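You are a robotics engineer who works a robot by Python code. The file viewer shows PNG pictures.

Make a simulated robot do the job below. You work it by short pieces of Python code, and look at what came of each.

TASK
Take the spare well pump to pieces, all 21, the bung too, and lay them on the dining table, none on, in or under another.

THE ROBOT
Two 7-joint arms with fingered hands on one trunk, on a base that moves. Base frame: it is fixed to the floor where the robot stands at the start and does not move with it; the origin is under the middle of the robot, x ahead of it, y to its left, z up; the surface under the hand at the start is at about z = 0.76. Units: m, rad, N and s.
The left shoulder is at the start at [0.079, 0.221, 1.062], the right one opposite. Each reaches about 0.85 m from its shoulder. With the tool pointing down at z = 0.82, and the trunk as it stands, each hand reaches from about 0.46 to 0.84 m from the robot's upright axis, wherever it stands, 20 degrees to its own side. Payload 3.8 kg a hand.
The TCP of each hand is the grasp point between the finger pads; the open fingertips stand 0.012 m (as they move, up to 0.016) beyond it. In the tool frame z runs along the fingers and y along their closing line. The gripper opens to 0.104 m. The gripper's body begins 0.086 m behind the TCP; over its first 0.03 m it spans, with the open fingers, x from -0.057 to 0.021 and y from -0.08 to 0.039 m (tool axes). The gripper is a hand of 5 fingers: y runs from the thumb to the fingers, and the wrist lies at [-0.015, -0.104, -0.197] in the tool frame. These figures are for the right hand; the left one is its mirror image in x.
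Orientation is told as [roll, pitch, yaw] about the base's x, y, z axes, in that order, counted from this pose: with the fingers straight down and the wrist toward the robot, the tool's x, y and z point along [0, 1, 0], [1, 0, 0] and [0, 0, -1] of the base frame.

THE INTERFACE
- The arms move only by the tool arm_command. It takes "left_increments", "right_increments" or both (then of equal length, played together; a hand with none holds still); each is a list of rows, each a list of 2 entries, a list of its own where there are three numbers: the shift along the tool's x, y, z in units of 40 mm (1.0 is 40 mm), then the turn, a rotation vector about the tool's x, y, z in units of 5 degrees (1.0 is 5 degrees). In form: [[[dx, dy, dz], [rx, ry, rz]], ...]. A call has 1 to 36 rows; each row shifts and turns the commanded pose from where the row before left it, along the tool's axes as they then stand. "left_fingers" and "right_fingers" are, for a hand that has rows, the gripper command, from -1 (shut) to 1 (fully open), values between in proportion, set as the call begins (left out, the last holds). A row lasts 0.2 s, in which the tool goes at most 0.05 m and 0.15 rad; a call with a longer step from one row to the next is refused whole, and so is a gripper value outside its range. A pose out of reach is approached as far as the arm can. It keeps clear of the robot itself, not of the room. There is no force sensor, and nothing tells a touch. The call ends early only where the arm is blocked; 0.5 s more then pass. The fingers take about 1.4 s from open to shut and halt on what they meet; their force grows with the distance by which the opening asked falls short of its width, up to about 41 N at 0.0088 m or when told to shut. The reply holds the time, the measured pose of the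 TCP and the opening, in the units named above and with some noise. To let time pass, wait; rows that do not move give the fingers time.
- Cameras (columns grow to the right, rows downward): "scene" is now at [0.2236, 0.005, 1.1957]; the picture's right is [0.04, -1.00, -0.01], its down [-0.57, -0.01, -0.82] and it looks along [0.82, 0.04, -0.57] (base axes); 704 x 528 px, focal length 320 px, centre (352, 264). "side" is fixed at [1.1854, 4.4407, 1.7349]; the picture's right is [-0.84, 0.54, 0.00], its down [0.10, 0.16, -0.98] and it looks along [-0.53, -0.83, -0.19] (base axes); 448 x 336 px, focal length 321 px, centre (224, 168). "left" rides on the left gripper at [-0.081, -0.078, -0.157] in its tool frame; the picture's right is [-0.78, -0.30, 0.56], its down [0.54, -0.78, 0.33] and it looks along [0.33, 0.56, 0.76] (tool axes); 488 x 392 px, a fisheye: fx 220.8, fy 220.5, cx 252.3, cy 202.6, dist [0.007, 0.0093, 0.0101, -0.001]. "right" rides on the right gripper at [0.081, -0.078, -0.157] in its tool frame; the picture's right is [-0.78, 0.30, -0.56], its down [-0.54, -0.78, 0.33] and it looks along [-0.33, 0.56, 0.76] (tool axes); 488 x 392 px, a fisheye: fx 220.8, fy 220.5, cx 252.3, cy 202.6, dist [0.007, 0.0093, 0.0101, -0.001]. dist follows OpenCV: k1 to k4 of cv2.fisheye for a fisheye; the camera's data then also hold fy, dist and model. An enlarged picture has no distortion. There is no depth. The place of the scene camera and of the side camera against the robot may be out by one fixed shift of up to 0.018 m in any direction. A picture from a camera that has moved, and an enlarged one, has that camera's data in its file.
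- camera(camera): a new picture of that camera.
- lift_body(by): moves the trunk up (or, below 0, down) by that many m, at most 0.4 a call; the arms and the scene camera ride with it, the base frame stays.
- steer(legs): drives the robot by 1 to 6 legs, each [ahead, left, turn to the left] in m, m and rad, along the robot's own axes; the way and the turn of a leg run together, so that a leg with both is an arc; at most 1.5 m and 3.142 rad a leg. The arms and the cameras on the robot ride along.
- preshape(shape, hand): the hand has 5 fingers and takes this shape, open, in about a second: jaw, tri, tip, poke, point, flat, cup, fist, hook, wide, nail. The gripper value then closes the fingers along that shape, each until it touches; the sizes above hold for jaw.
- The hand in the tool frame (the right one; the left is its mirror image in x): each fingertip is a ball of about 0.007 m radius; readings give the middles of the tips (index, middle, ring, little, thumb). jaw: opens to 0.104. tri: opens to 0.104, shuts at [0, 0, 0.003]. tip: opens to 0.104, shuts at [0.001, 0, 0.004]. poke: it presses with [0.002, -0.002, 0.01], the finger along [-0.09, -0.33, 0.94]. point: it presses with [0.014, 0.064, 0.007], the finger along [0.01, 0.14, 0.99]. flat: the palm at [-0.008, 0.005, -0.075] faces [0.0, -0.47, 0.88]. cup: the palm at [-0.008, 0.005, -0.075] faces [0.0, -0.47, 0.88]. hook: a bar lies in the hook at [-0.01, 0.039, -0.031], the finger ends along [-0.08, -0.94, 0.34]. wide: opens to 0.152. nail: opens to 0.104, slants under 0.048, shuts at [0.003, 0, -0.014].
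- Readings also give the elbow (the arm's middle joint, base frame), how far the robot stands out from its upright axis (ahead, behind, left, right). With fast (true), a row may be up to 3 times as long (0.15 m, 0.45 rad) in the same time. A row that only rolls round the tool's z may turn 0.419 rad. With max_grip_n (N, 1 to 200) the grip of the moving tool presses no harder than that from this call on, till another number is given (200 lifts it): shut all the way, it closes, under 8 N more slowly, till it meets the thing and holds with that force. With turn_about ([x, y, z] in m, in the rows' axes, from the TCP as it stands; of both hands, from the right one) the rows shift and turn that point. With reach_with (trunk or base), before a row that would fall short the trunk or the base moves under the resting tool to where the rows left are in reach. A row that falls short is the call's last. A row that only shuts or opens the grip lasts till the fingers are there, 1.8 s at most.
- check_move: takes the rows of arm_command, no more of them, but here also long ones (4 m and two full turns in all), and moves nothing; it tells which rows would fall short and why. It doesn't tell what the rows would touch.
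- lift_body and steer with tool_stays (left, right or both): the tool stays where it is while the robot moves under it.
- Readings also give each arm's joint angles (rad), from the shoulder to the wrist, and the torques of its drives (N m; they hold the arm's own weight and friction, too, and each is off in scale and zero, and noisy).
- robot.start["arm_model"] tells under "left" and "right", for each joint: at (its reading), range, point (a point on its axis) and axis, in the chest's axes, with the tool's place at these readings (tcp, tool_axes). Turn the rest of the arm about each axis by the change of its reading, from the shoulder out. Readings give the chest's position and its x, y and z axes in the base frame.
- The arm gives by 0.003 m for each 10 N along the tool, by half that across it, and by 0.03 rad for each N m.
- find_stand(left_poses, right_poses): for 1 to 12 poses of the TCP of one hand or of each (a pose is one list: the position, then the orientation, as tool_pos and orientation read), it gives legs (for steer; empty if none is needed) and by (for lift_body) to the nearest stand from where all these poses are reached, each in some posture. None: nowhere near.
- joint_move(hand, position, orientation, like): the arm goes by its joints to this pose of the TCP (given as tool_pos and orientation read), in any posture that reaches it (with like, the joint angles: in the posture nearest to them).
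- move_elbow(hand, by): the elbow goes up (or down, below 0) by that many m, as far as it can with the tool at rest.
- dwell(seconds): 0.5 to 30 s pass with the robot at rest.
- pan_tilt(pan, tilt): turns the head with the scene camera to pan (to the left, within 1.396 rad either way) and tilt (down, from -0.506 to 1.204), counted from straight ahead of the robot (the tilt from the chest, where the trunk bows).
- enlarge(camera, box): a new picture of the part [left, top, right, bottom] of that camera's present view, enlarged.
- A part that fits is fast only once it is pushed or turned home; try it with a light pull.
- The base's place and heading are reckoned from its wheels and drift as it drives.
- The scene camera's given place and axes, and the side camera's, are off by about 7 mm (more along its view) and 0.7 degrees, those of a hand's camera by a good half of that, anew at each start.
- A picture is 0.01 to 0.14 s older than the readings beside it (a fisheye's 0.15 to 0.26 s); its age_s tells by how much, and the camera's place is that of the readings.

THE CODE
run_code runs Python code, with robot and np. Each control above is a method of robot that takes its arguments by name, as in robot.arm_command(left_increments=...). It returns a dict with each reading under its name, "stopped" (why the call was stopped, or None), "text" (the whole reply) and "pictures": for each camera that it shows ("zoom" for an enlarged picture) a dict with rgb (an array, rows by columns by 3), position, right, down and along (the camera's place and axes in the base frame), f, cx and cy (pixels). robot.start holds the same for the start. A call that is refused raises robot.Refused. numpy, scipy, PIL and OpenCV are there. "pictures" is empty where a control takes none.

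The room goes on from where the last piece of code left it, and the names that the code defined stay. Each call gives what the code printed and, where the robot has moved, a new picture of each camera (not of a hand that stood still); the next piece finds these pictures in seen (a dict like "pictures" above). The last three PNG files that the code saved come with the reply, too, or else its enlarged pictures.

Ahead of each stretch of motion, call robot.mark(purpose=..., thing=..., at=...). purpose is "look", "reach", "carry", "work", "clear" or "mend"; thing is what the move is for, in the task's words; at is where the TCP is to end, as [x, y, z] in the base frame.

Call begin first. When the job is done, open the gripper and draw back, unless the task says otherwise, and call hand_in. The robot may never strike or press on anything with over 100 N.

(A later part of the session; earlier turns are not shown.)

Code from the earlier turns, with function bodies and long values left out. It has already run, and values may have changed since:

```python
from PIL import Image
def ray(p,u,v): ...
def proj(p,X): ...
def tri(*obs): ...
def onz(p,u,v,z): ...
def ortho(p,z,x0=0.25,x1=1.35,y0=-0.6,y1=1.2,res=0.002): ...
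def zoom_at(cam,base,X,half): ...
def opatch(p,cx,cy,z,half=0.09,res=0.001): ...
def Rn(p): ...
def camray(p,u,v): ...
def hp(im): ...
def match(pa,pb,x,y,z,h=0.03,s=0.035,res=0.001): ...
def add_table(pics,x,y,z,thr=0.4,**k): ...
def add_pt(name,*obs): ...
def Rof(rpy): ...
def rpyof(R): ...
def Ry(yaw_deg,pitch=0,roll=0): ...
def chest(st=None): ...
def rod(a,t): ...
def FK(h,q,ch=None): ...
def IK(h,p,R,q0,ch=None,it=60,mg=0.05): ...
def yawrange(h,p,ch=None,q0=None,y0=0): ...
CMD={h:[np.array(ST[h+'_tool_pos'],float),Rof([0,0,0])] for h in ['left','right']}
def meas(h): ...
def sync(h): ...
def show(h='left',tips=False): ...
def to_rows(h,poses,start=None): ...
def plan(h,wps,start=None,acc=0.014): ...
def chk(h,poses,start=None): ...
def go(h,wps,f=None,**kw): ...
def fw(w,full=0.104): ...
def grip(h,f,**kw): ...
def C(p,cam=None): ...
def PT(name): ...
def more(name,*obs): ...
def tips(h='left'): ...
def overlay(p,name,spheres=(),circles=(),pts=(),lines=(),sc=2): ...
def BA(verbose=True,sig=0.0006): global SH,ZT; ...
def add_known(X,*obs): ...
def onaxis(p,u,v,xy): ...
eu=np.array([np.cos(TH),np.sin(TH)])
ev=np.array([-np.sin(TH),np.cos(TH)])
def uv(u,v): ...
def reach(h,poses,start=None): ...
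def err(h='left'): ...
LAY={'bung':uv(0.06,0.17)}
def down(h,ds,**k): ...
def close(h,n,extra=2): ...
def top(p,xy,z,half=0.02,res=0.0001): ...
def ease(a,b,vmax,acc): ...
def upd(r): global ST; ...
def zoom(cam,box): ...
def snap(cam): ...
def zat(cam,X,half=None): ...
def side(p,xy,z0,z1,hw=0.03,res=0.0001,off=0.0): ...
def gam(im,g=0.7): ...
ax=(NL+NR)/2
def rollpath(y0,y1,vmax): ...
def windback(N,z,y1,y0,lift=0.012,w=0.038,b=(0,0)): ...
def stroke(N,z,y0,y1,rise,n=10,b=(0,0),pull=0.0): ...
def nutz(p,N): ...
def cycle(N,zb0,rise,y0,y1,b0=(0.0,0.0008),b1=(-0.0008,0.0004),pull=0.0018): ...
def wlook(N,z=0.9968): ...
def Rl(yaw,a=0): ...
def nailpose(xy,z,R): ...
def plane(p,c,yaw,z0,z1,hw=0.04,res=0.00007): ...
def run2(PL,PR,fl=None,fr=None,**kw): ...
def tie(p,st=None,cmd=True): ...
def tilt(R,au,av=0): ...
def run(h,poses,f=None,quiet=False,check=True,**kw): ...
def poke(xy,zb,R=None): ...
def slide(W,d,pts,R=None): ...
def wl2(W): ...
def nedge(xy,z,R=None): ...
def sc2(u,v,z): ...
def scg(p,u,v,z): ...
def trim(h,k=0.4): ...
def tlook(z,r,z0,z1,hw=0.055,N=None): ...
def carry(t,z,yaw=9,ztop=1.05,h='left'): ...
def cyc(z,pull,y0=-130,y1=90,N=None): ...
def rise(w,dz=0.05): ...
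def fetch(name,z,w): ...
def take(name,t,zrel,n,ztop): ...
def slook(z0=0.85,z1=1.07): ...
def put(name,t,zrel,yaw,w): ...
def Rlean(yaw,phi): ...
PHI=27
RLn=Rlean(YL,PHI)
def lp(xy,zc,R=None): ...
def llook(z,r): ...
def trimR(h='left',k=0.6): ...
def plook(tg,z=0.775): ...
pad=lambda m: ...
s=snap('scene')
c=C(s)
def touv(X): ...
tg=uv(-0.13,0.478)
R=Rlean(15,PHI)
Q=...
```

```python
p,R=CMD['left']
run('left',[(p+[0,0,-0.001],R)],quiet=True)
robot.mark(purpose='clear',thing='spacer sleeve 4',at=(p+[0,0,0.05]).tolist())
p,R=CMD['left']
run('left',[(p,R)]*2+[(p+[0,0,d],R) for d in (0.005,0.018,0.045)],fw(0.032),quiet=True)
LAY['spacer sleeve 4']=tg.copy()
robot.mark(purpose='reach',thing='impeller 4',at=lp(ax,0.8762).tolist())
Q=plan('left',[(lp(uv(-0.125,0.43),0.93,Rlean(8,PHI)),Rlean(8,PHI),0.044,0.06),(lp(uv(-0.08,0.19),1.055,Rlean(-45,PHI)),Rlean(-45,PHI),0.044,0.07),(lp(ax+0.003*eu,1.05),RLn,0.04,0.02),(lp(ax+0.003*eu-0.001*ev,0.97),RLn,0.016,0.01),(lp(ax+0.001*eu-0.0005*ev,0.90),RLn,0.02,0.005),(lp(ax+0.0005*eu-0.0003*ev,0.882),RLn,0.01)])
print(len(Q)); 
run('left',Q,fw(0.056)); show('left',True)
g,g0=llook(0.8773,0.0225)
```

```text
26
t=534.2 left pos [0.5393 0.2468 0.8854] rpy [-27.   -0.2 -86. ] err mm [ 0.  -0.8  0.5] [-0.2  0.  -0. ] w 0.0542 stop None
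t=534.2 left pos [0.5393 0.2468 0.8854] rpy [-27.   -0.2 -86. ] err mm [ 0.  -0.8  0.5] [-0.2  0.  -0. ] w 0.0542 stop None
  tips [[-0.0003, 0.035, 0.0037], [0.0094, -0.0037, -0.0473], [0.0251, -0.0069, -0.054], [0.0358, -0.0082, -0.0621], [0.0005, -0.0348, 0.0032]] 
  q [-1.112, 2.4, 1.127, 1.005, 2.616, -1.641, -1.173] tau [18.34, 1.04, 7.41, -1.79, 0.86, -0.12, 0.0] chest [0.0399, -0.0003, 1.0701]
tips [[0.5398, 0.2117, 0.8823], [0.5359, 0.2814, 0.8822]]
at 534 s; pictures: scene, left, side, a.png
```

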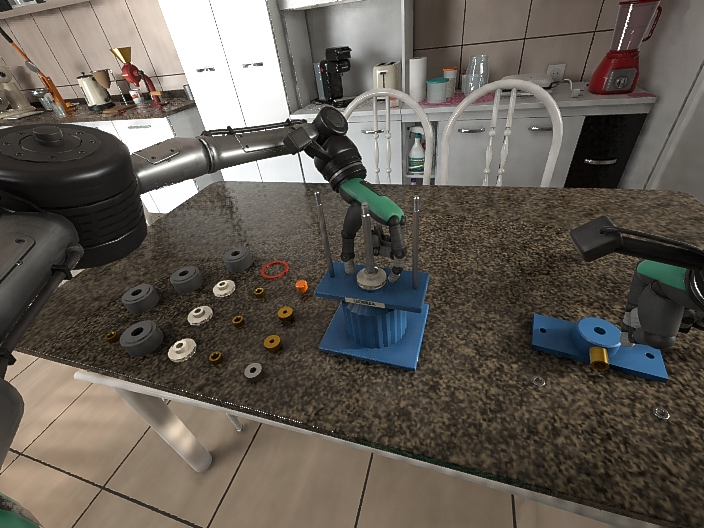

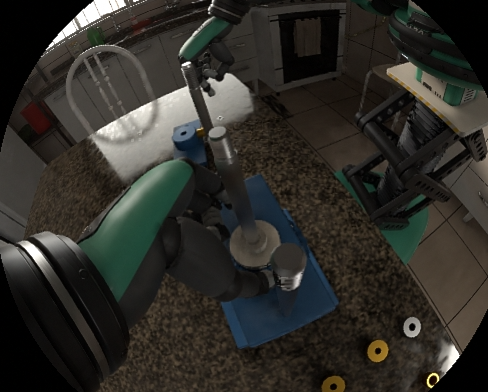

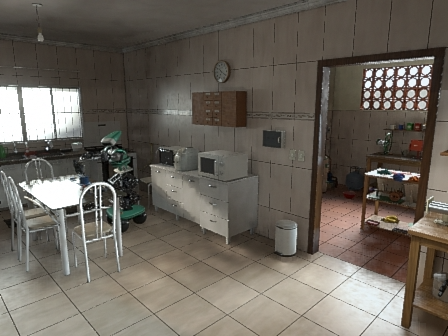

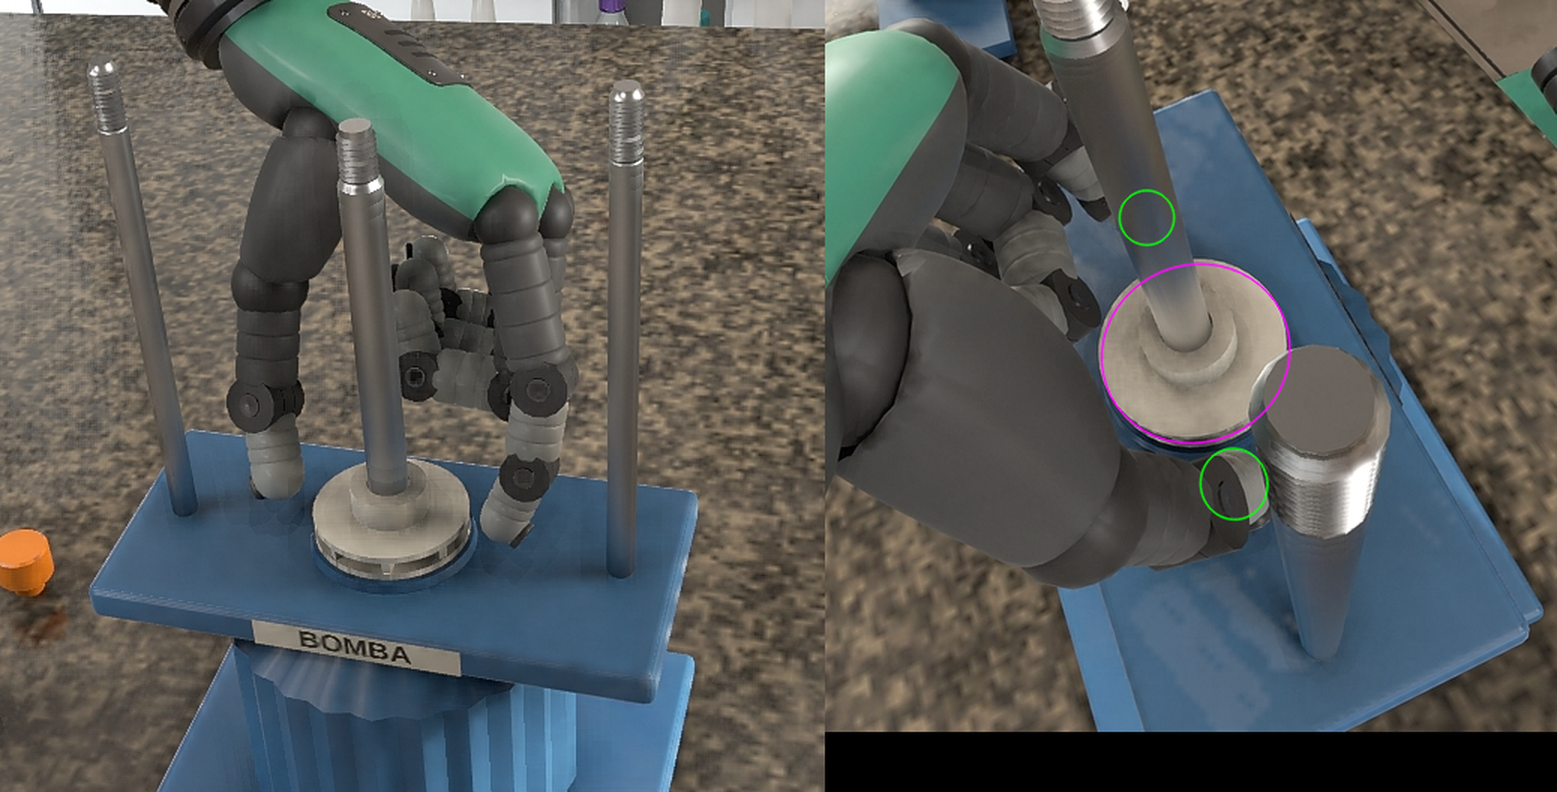

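```python
Q=plan('left',[(lp(ax,0.876),RLn,0.004)])
run('left',Q,check=False); print(tips()[[0,4]])
run('left',[tuple(CMD['left'])]*3,-1,max_grip_n=4)
show('left',True); print(tips()[[0,4]])
tg=uv(-0.125,0.548)
robot.mark(purpose='carry',thing='impeller 4',at=lp(tg,0.7693,Rlean(35,PHI)).tolist())
p,R=CMD['left']
P=plan('left',[(p+[0,0,0.008],R,0.004),(p+[0,0,0.045],R,0.012)])
run('left',P)
g,g0=llook(0.9223,0.0225)
```

```text
t=534.9 left pos [0.539  0.2478 0.8789] rpy [-27.   -0.2 -85.9] err mm [0.3 0.  0. ] [-0.2  0.   0.1] w 0.0541 stop None
[[0.53956715 0.212738   0.87588098]
 [0.53549753 0.28242537 0.87568338]]
t=536.6 left pos [0.5389 0.2464 0.8793] rpy [-27.1  -0.1 -86. ] err mm [ 0.2 -1.4  0.4] [-0.1  0.1 -0. ] w 0.0408 stop None
t=536.6 left pos [0.5389 0.2464 0.8793] rpy [-27.1  -0.1 -86. ] err mm [ 0.2 -1.4  0.4] [-0.1  0.1 -0. ] w 0.0408 stop None
  tips [[0.0008, 0.0263, 0.0038], [0.008, -0.0042, -0.0523], [0.0247, -0.007, -0.0612], [0.0367, -0.0071, -0.0674], [-0.0016, -0.0288, 0.003]] 
  q [-1.119, 2.398, 1.126, 1.012, 2.615, -1.627, -1.176] tau [17.79, 0.71, 7.12, -2.02, 0.78, -0.08, -0.06] chest [0.0398, -0.0003, 1.0701]
[[0.53971819 0.22008555 0.87560538]
 [0.53410756 0.2749313  0.87730068]]
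t=538.2 left pos [0.5384 0.2469 0.9229] rpy [-26.9  -0.3 -86. ] err mm [-0.3 -0.9 -1. ] [-0.3 -0.1 -0. ] w 0.041 stop None
tips [[0.5392, 0.2206, 0.9193], [0.5336, 0.2754, 0.9208]]
at 538 s; pictures: scene, left, side, a.png
```

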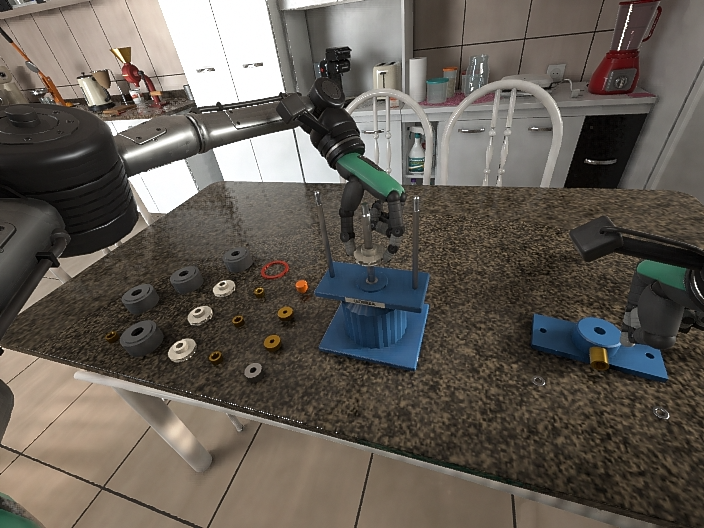

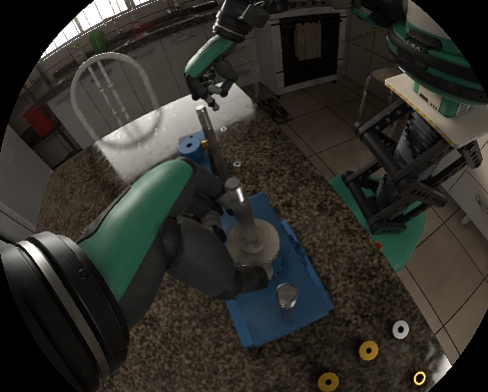

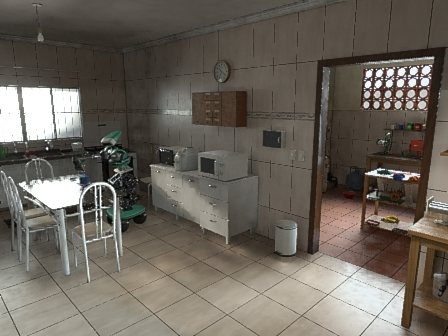

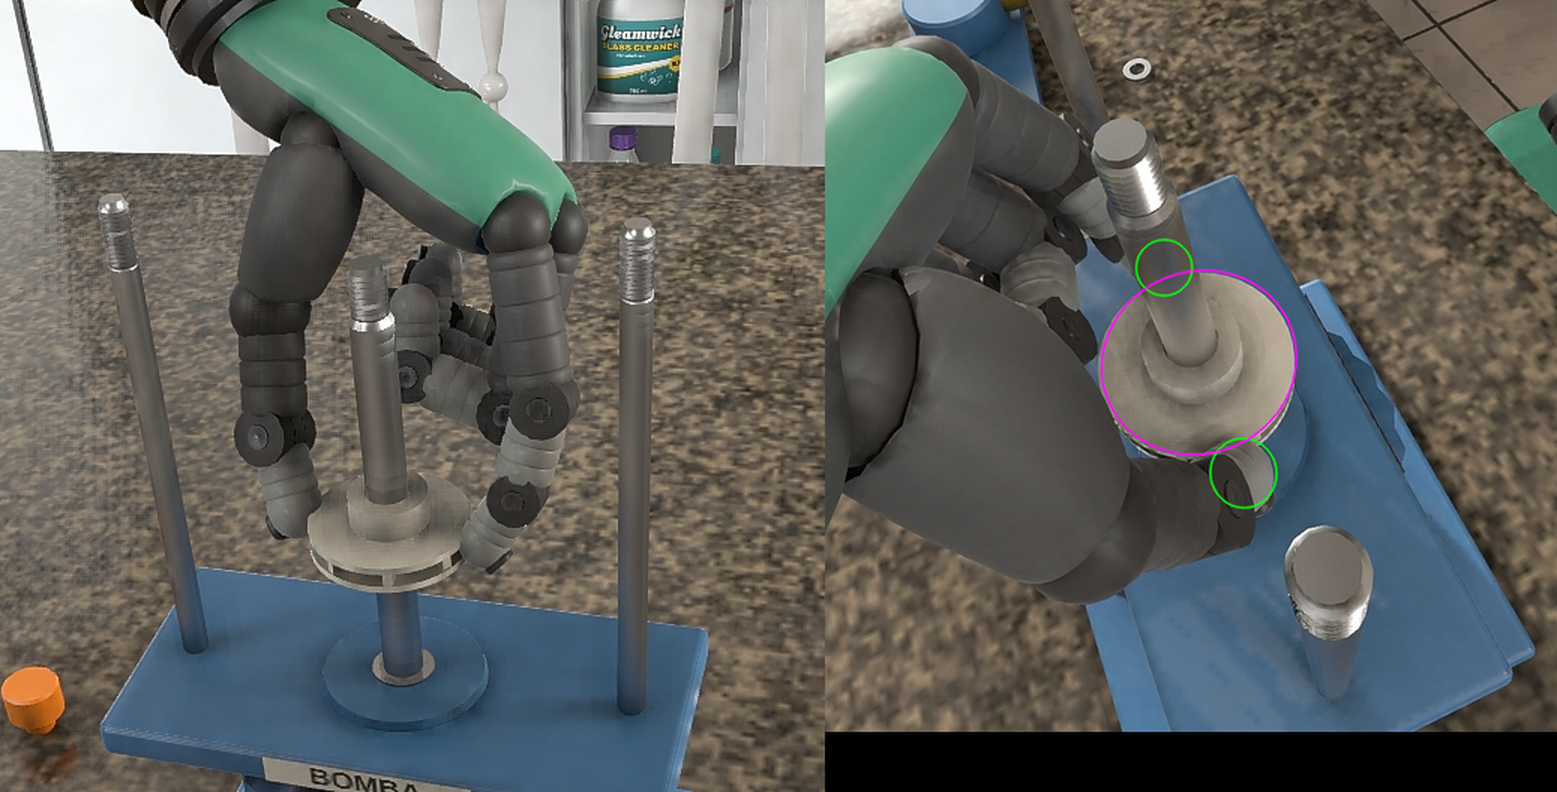

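```python
g=zat('scene',[*ax,0.870],22)
Image.fromarray(gam(g['rgb'],0.8)).resize((1408,1056),Image.LANCZOS).save('b.png')
a=gam(side(g,ax,0.858,0.885,0.026,0.00005),0.8); Image.fromarray(a).save('a.png')
```

```text
at 538 s; pictures: b.png, a.png
```

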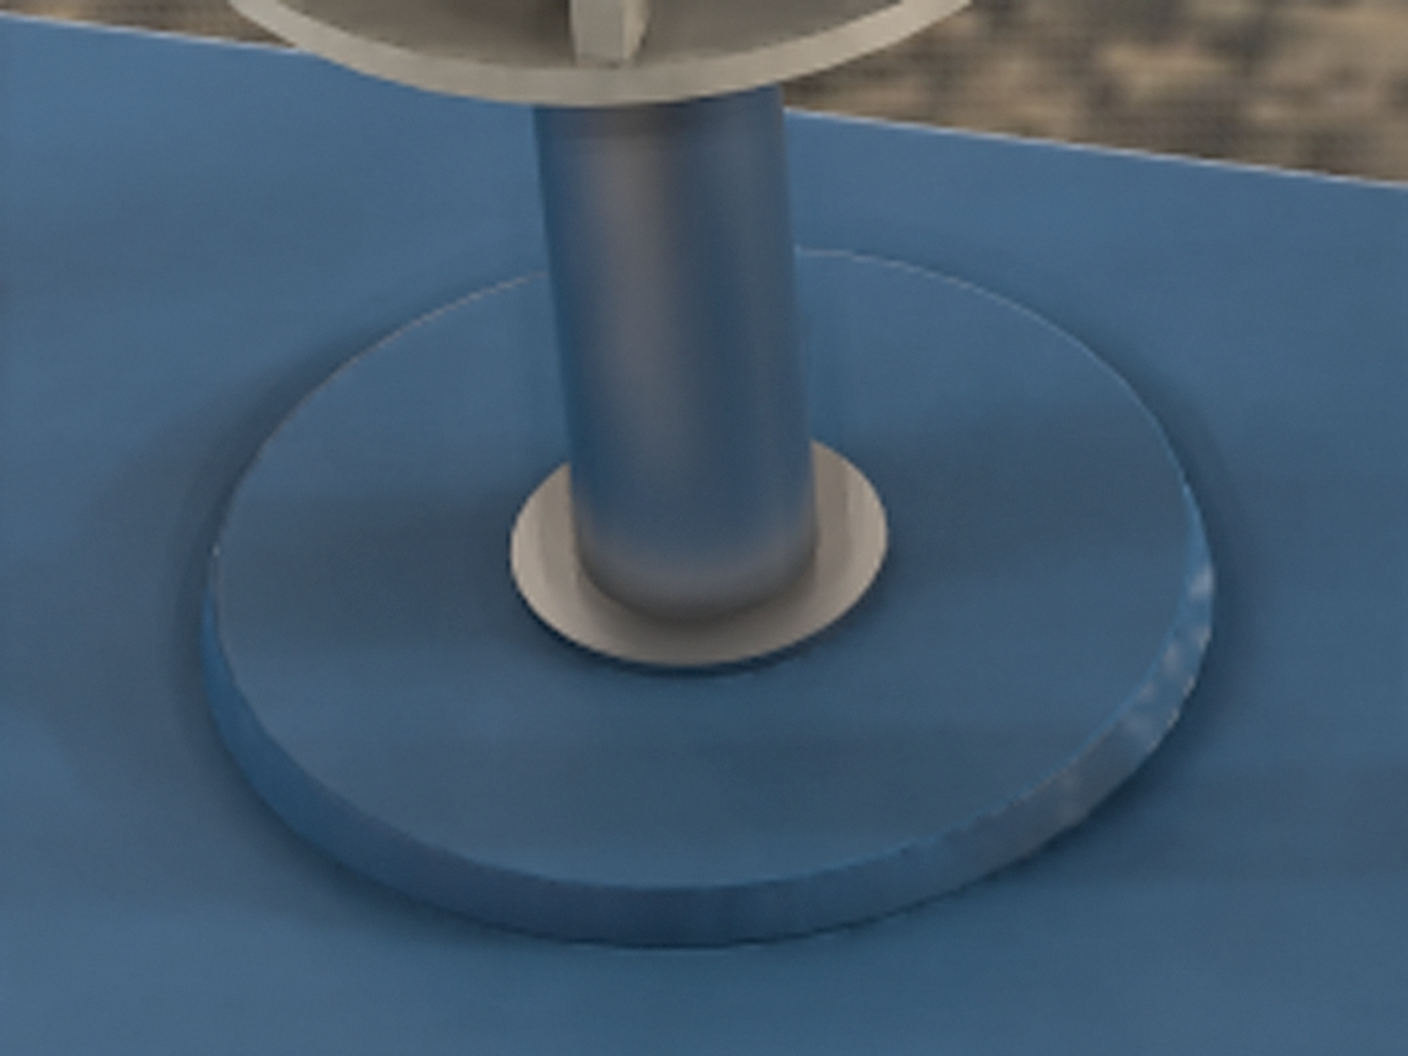

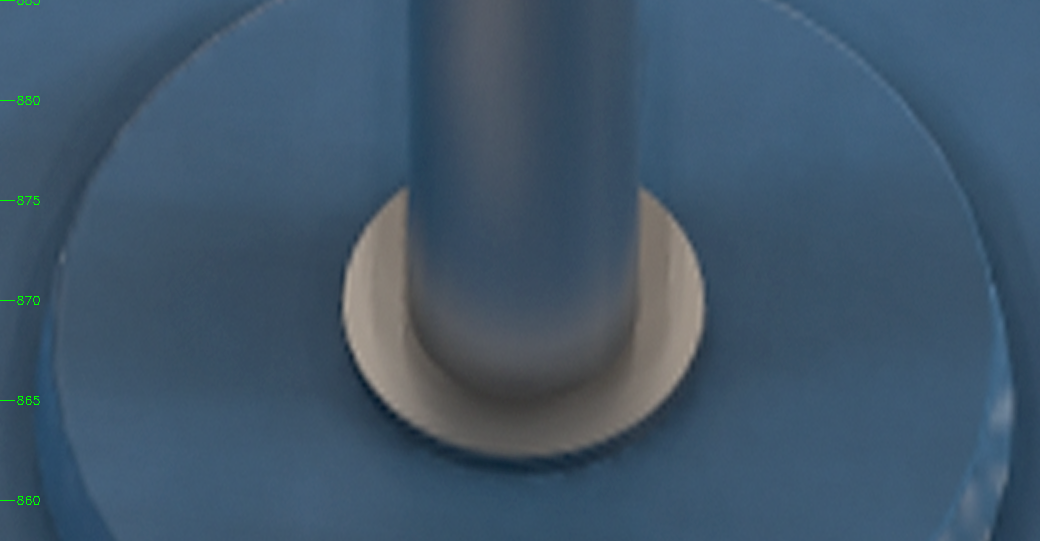

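```python
tg=uv(-0.123,0.548);R=Rlean(35,PHI)
robot.mark(purpose='carry',thing='impeller 4',at=lp(tg,0.7693,R).tolist())
Q=plan('left',[(lp(ax,1.047),RLn,0.025,0.012),(lp(uv(-0.11,0.29),1.04,Rlean(-15,PHI)),Rlean(-15,PHI),0.04,0.08),(lp(tg,0.88,R),R,0.044,0.04),(lp(tg,0.79,R),R,0.03,0.005),(lp(tg,0.7745,R),R,0.008)])
print(len(Q))
run('left',Q); show('left',True); print(tips()[[0,4]])
plook(tg,0.77)
```

```text
27
t=544.0 left pos [0.3159 0.7643 0.7749] rpy [-27.2   0.1  34.8] err mm [ 1.2 -1.4 -2.5] [-0.2 -0.  -0.2] w 0.0404 stop None
t=544.0 left pos [0.3159 0.7643 0.7749] rpy [-27.2   0.1  34.8] err mm [ 1.2 -1.4 -2.5] [-0.2 -0.  -0.2] w 0.0404 stop None
  tips [[0.0008, 0.0263, 0.0038], [0.0083, -0.0047, -0.0552], [0.0253, -0.0051, -0.0621], [0.0357, -0.0069, -0.0684], [-0.0003, -0.0291, 0.0033]] 
  q [-0.236, 1.059, 1.026, 0.871, 1.613, -1.225, -0.422] tau [1.39, 14.57, 6.47, 4.88, 0.68, 0.5, -0.02] chest [0.0405, -0.0007, 1.0712]
[[0.33806794 0.77848169 0.77112749]
 [0.29302557 0.74622027 0.77212986]]
at 544 s; pictures: scene, left, side, a.png
```

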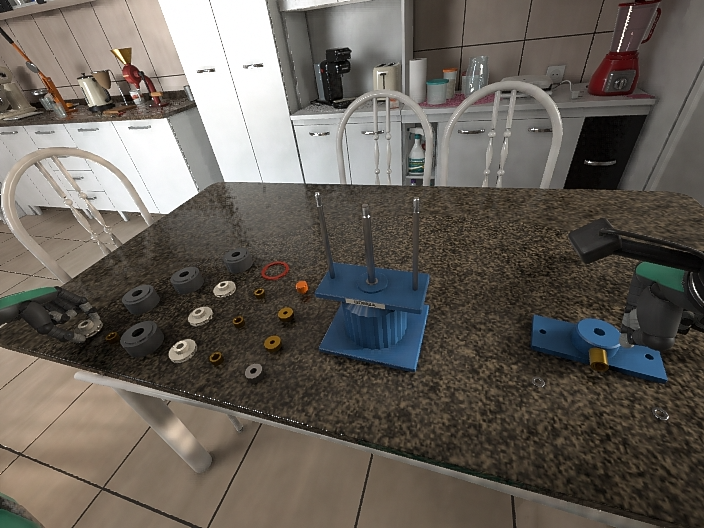

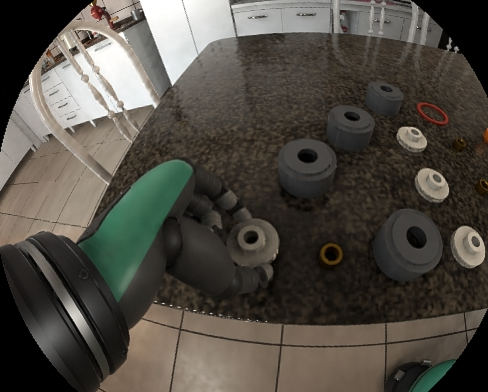

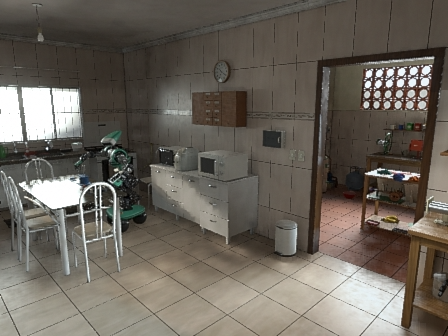

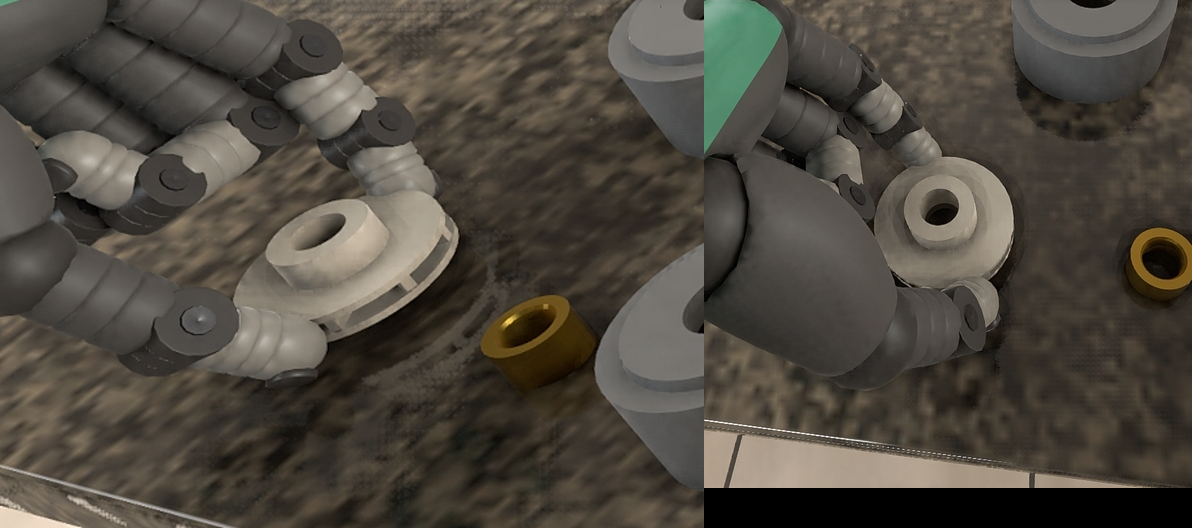

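```python
p,R=CMD['left']
run('left',[(p+[0,0,-0.0022],R)],quiet=True)
robot.mark(purpose='clear',thing='impeller 4',at=(p+[0,0,0.05]).tolist())
p,R=CMD['left']
run('left',[(p,R)]*2+[(p+[0,0,d],R) for d in (0.005,0.018,0.045)],fw(0.056),quiet=True)
LAY['impeller 4']=tg.copy()
show('right',True); print(CMD['right'])
print(robot.start['left_tool_pos'],robot.start['right_tool_pos'],robot.start['left_orientation'],robot.start['right_orientation'])
```

```text
t=547.1 right pos [ 0.5452 -0.0712  0.8691] rpy [-0.2  0.1 -0.1] err mm [-0.1 -0.5 -1.8] [-0.2  0.1 -0.1] w 0.0 stop None
  tips [[0.0012, 0.0004, 0.0031], [-0.0084, -0.0045, -0.0471], [-0.0253, -0.0073, -0.0545], [-0.0375, -0.0084, -0.0617], [0.0054, -0.0026, -0.0412]] 
  q [1.623, 0.698, -1.356, 1.995, -2.283, 1.515, -1.892] tau [13.81, -0.07, 8.35, 1.9, -0.57, -0.3, 0.08] chest [0.0405, 0.0002, 1.0732]
[array([ 0.54532407, -0.07067913,  0.8709    ]), array([[ 0.,  1.,  0.],
       [ 1.,  0.,  0.],
       [ 0.,  0., -1.]])]
[0.3577, 0.368, 1.2068] [0.4307, -0.0168, 1.2707] [0.0, -0.001, 0.001] [0.001, 0.001, 0.001]
at 547 s; pictures: scene, left, side
```

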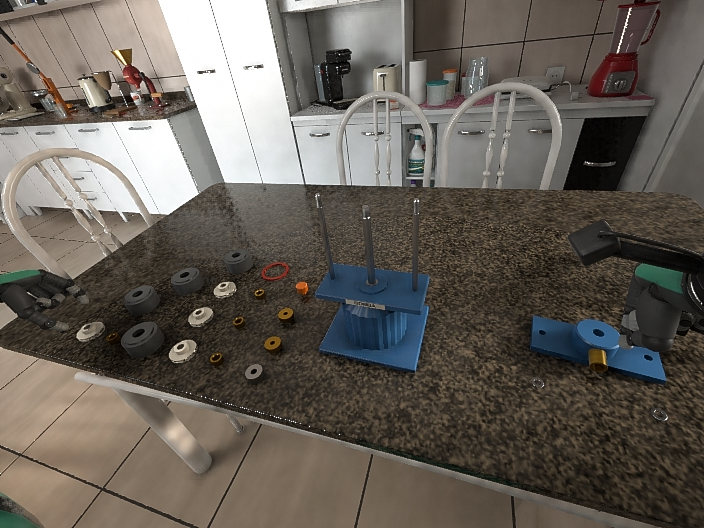

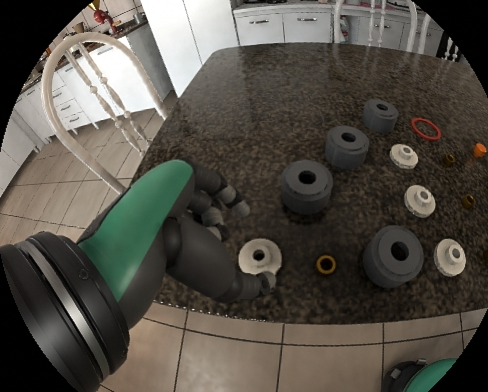

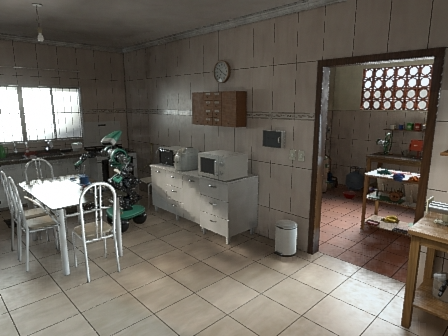

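```python
pL=np.array([0.30,0.64,0.98]); pR=np.array([0.47,-0.24,0.99])
p,R=CMD['left']
PL=plan('left',[(p+[0,-0.01,0.06],Rlean(33,22),0.04,0.04),(pL,Rlean(25,5),0.04)])
p,R=CMD['right']
PR=plan('right',[(p+[-0.005,-0.02,0.05],R,0.04,0.04),(pR,Ry(-10),0.04)])
tl=chk('left',PL); tr=chk('right',PR); print(tl[:150],'|',tr[:150])
if tl.startswith('every') and tr.startswith('every'):
    robot.mark(purpose='clear',thing='the pump pieces',at=pL.tolist())
    run2(PL,PR,fl=1)
    upd(robot.preshape(shape='jaw',hand='right'))
    show('left',True); show('right',True)
```

```text
every row is in reach
left fingertips at the last pose, as now bent (base frame): [[0.331, 0.654, 0.975], [0.291, 0.649, 1.025], [0.28, 0.664, 1.032], | every row is in reach
right fingertips at the last pose, as now bent (base frame): [[0.471, -0.237, 0.988], [0.464, -0.247, 1.038], [0.459, -0.262, 1.
t=549.2 left pos [0.2997 0.6405 0.9777] rpy [-5.  -0.3 25.3] err mm [-0.3  0.5 -2.3] [ 0.2 -0.3  0.3] w 0.0945 stop None
t=549.2 right pos [ 0.4702 -0.2377  0.9901] rpy [ -0.1  -0.1 -10. ] err mm [0.2 2.3 0.1] [-0.1 -0.   0. ] w 0.0 stop None
t=550.3 left pos [0.3    0.6406 0.9776] rpy [-5.2 -0.3 25.3] err mm [ 0.   0.6 -2.4] [-0.  -0.3  0.3] w 0.0945 stop None
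  tips [[-0.0002, 0.0534, 0.0039], [0.0078, -0.0043, -0.0474], [0.0244, -0.0077, -0.0563], [0.0361, -0.0078, -0.0623], [0.0001, -0.0594, 0.0012]] 
  q [-0.569, 0.977, 1.578, 1.798, 1.346, -1.625, 0.023] tau [0.76, 9.61, 7.31, 2.44, 0.12, 0.79, -0.03] chest [0.0395, 0.0002, 1.0732]
t=550.3 right pos [ 0.4703 -0.2378  0.9899] rpy [ -0.2  -0.1 -10. ] err mm [ 0.3  2.2 -0.1] [-0.2 -0.   0. ] w 0.0961 stop None
  tips [[0.0062, 0.0553, 0.0049], [-0.0106, 0.0523, 0.0041], [-0.0275, 0.0554, 0.0009], [-0.0424, 0.0491, -0.0153], [0.0, -0.0566, 0.0023]] 
  q [1.752, 1.257, -1.068, 2.29, -1.897, 1.662, -2.026] tau [9.3, -0.14, 7.01, -0.86, -0.68, -0.48, 0.06] chest [0.0395, 0.0002, 1.0732]
at 551 s; pictures: scene, right, left, side
```

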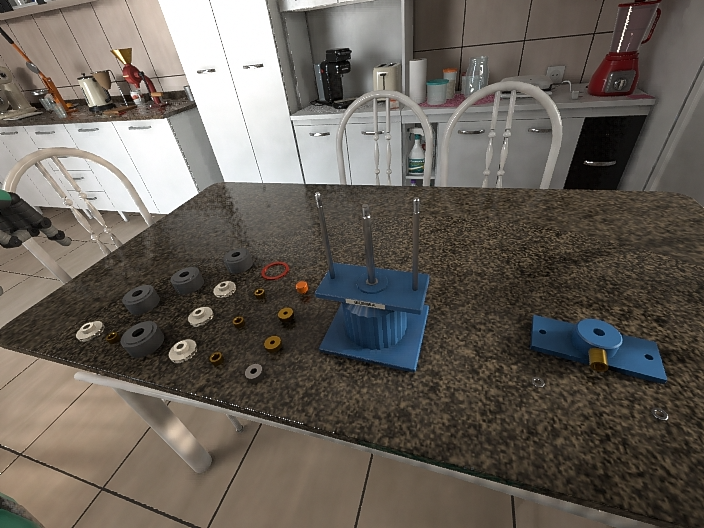

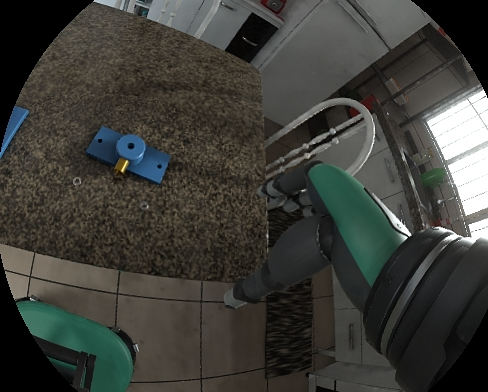

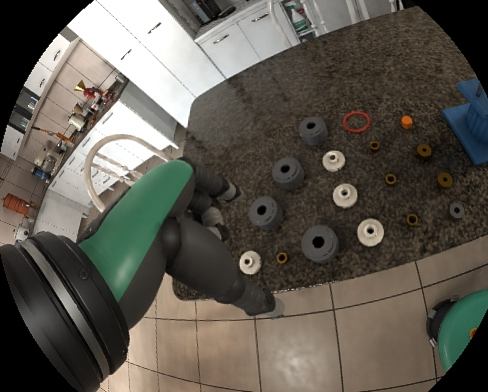

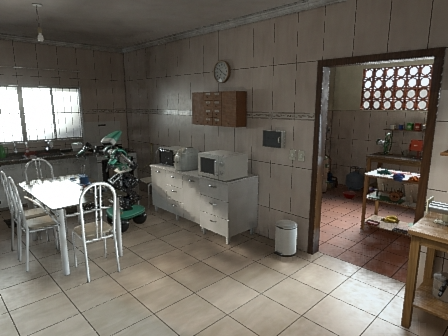

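```python
a=robot.enlarge(camera='left',box=[230,95,478,294])['pictures']['zoom']['rgb']
Image.fromarray(gam(a,0.75)).resize((1220,980),Image.LANCZOS).save('a.png')
b=robot.enlarge(camera='scene',box=[510,285,700,428])['pictures']['zoom']['rgb']
b2=robot.enlarge(camera='right',box=[60,115,185,215])['pictures']['zoom']['rgb']
Image.fromarray(gam(np.hstack([b,np.array(Image.fromarray(b2).resize((657,528),Image.LANCZOS))]),0.75)).save('b.png')
c1=robot.enlarge(camera='scene',box=[245,180,520,386])['pictures']['zoom']['rgb']
c2=robot.enlarge(camera='scene',box=[65,215,320,406])['pictures']['zoom']['rgb']
Image.fromarray(gam(np.hstack([c2,c1]),0.75)).save('c.png')
```

```text
at 556 s; pictures: a.png, b.png, c.png
```

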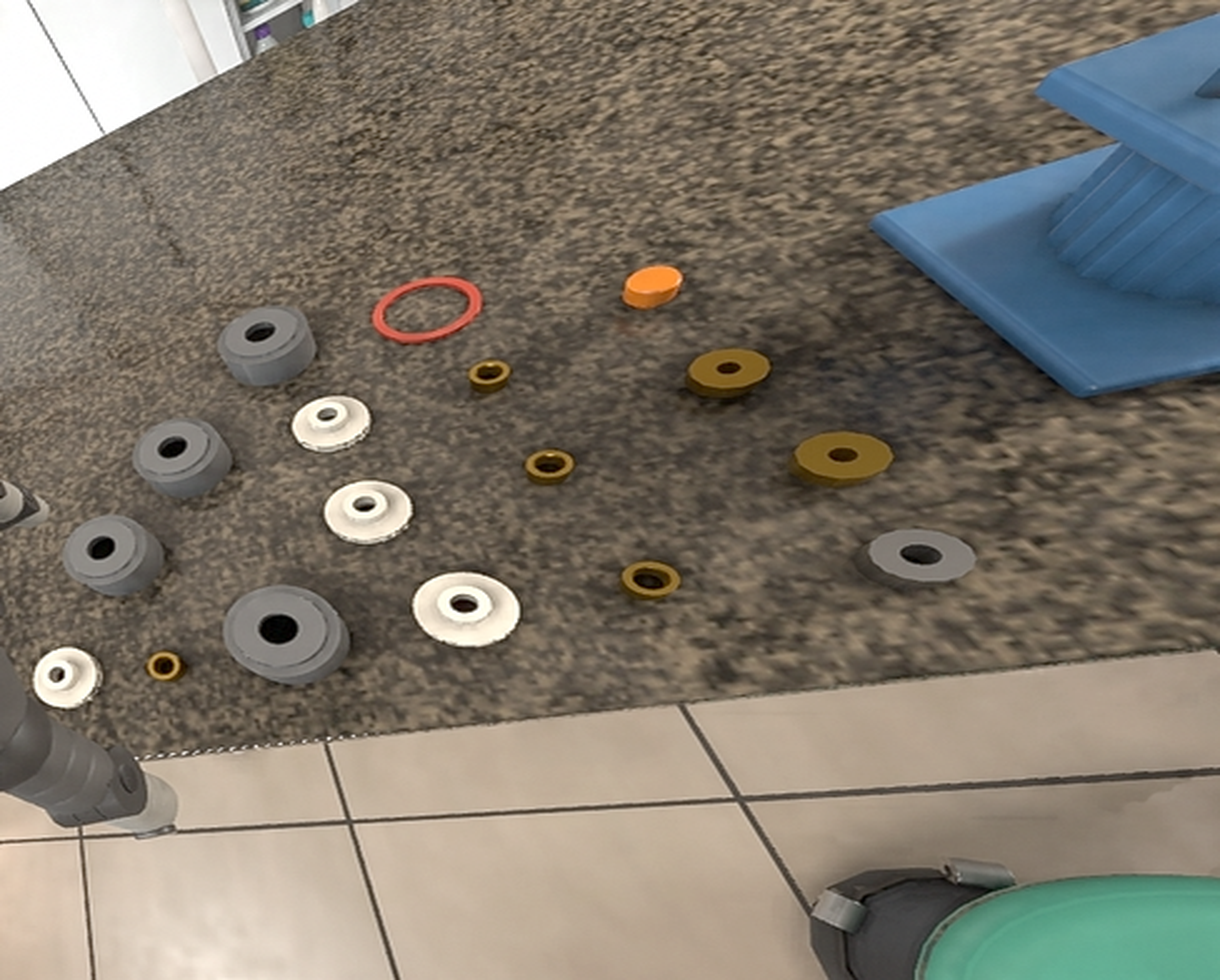

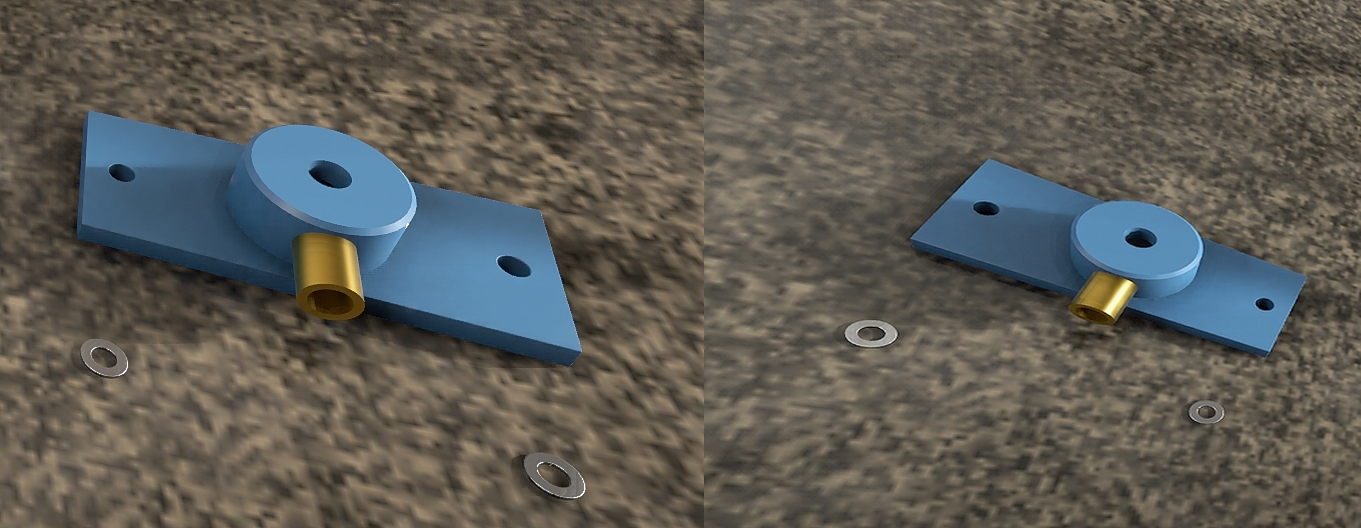

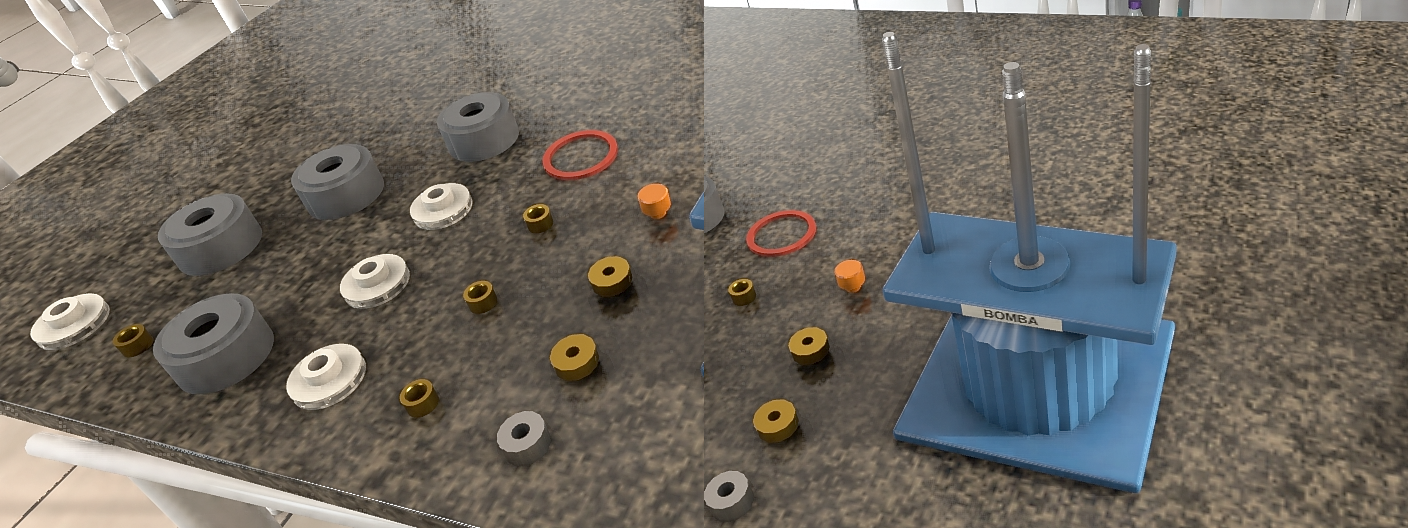

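```python
ims=[]
for px in [(259,293),(238,321),(216,357),(112,337),(254,372),(273,343),(286,315),(275,270),(302,288),(538,383),(660,414),(372,284)]:
    h=22 if px in [(275,270),(372,284)] else 16
    z=robot.enlarge(camera='scene',box=[px[0]-h,px[1]-h*0.75,px[0]+h,px[1]+h*0.75])['pictures']['zoom']['rgb']
    ims.append(np.array(Image.fromarray(gam(z,0.7)).resize((384,288),Image.LANCZOS)))
Image.fromarray(np.vstack([np.hstack(ims[i:i+4]) for i in (0,4,8)])).save('a.png')
s0=robot.start['pictures']['side']['rgb']; s1=robot.camera(camera='side')['pictures']['side']['rgb']
Image.fromarray(np.hstack([s0,s1])).resize((1792,672),Image.LANCZOS).save('b.png')
```

```text
at 565 s; pictures: a.png, b.png
```

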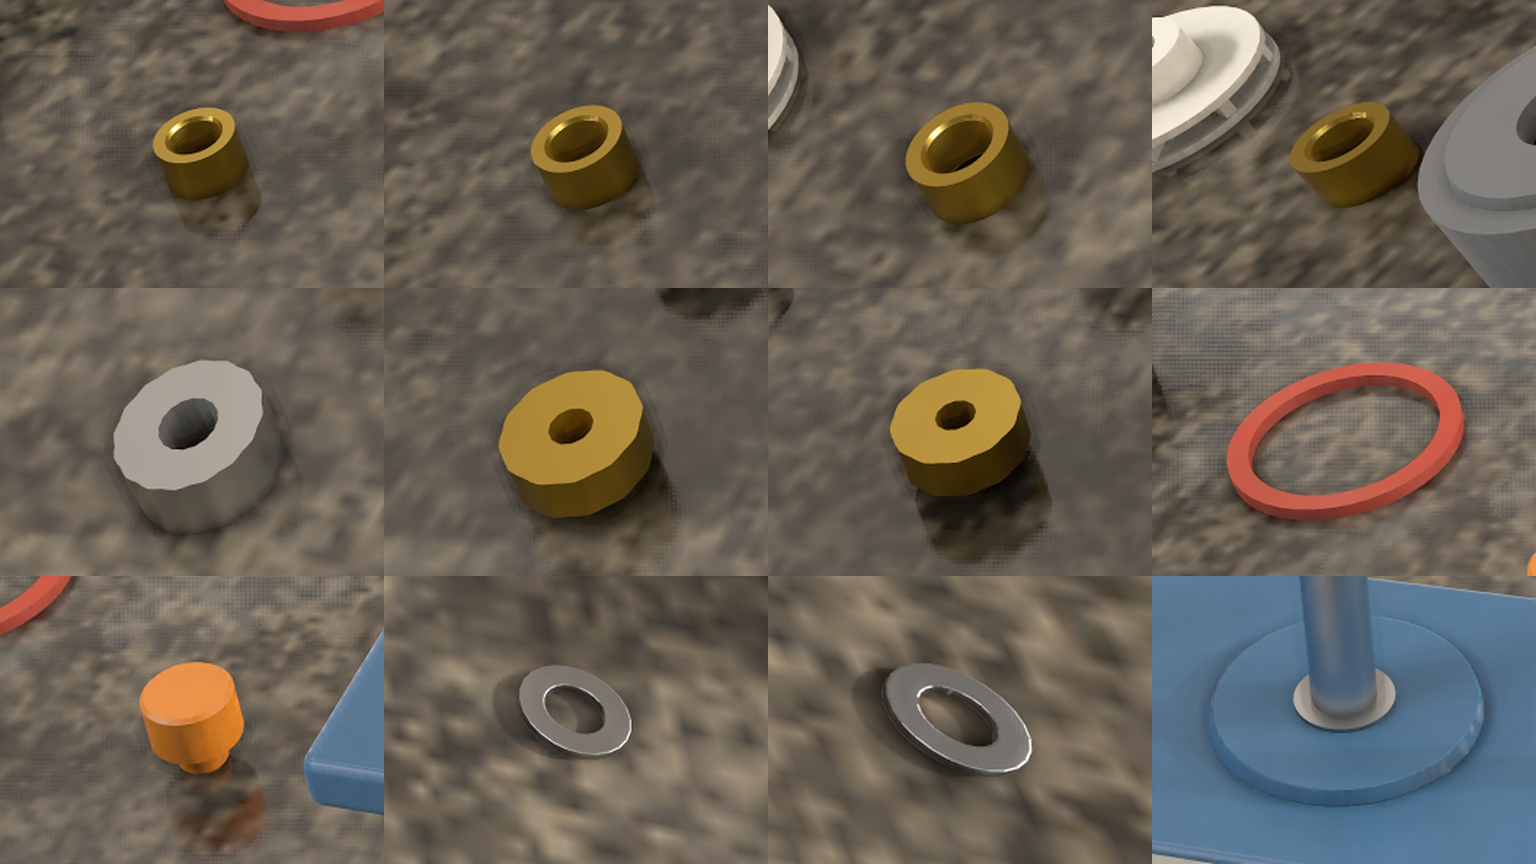

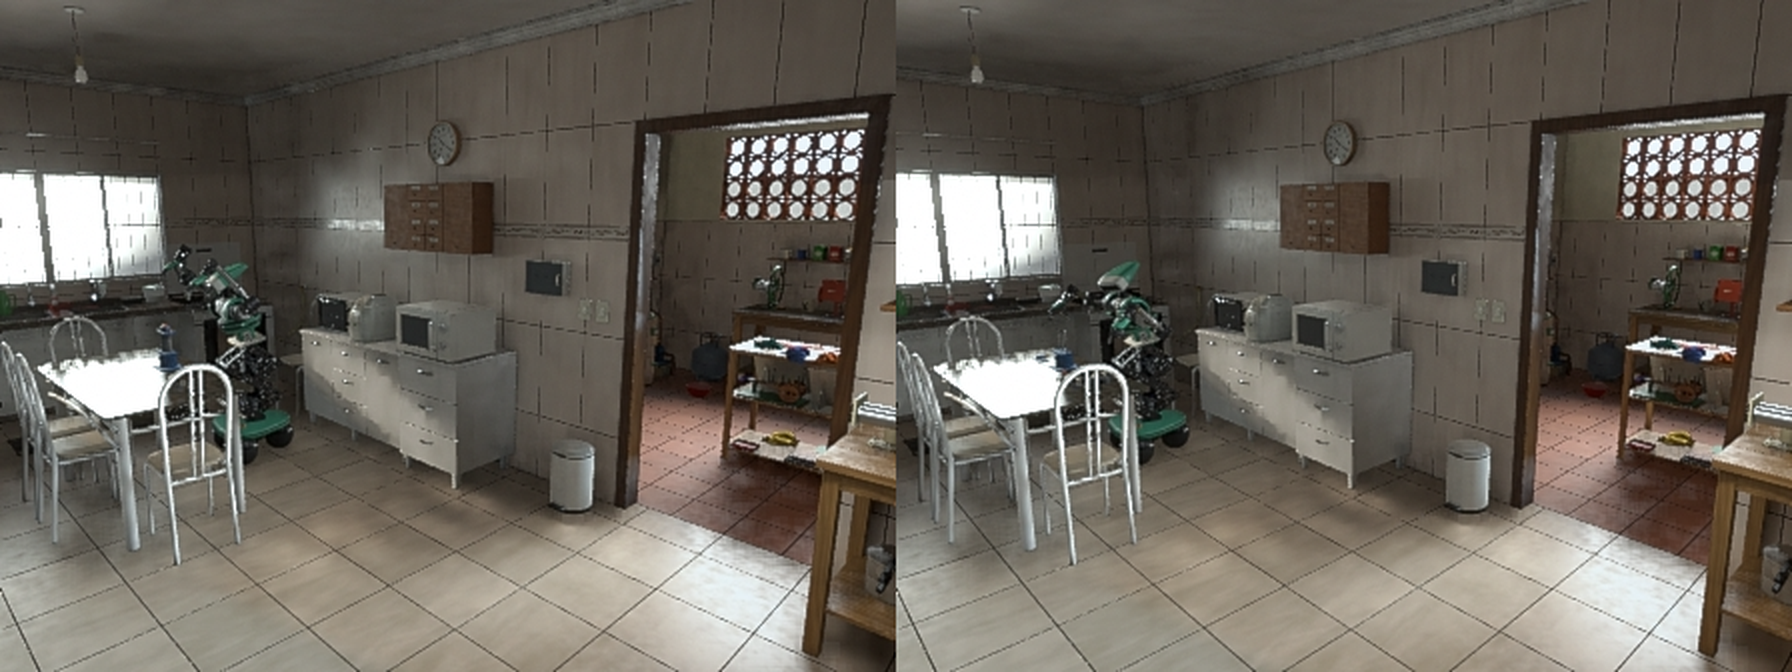

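Request:
hand_in()

```text
Handed in.
```

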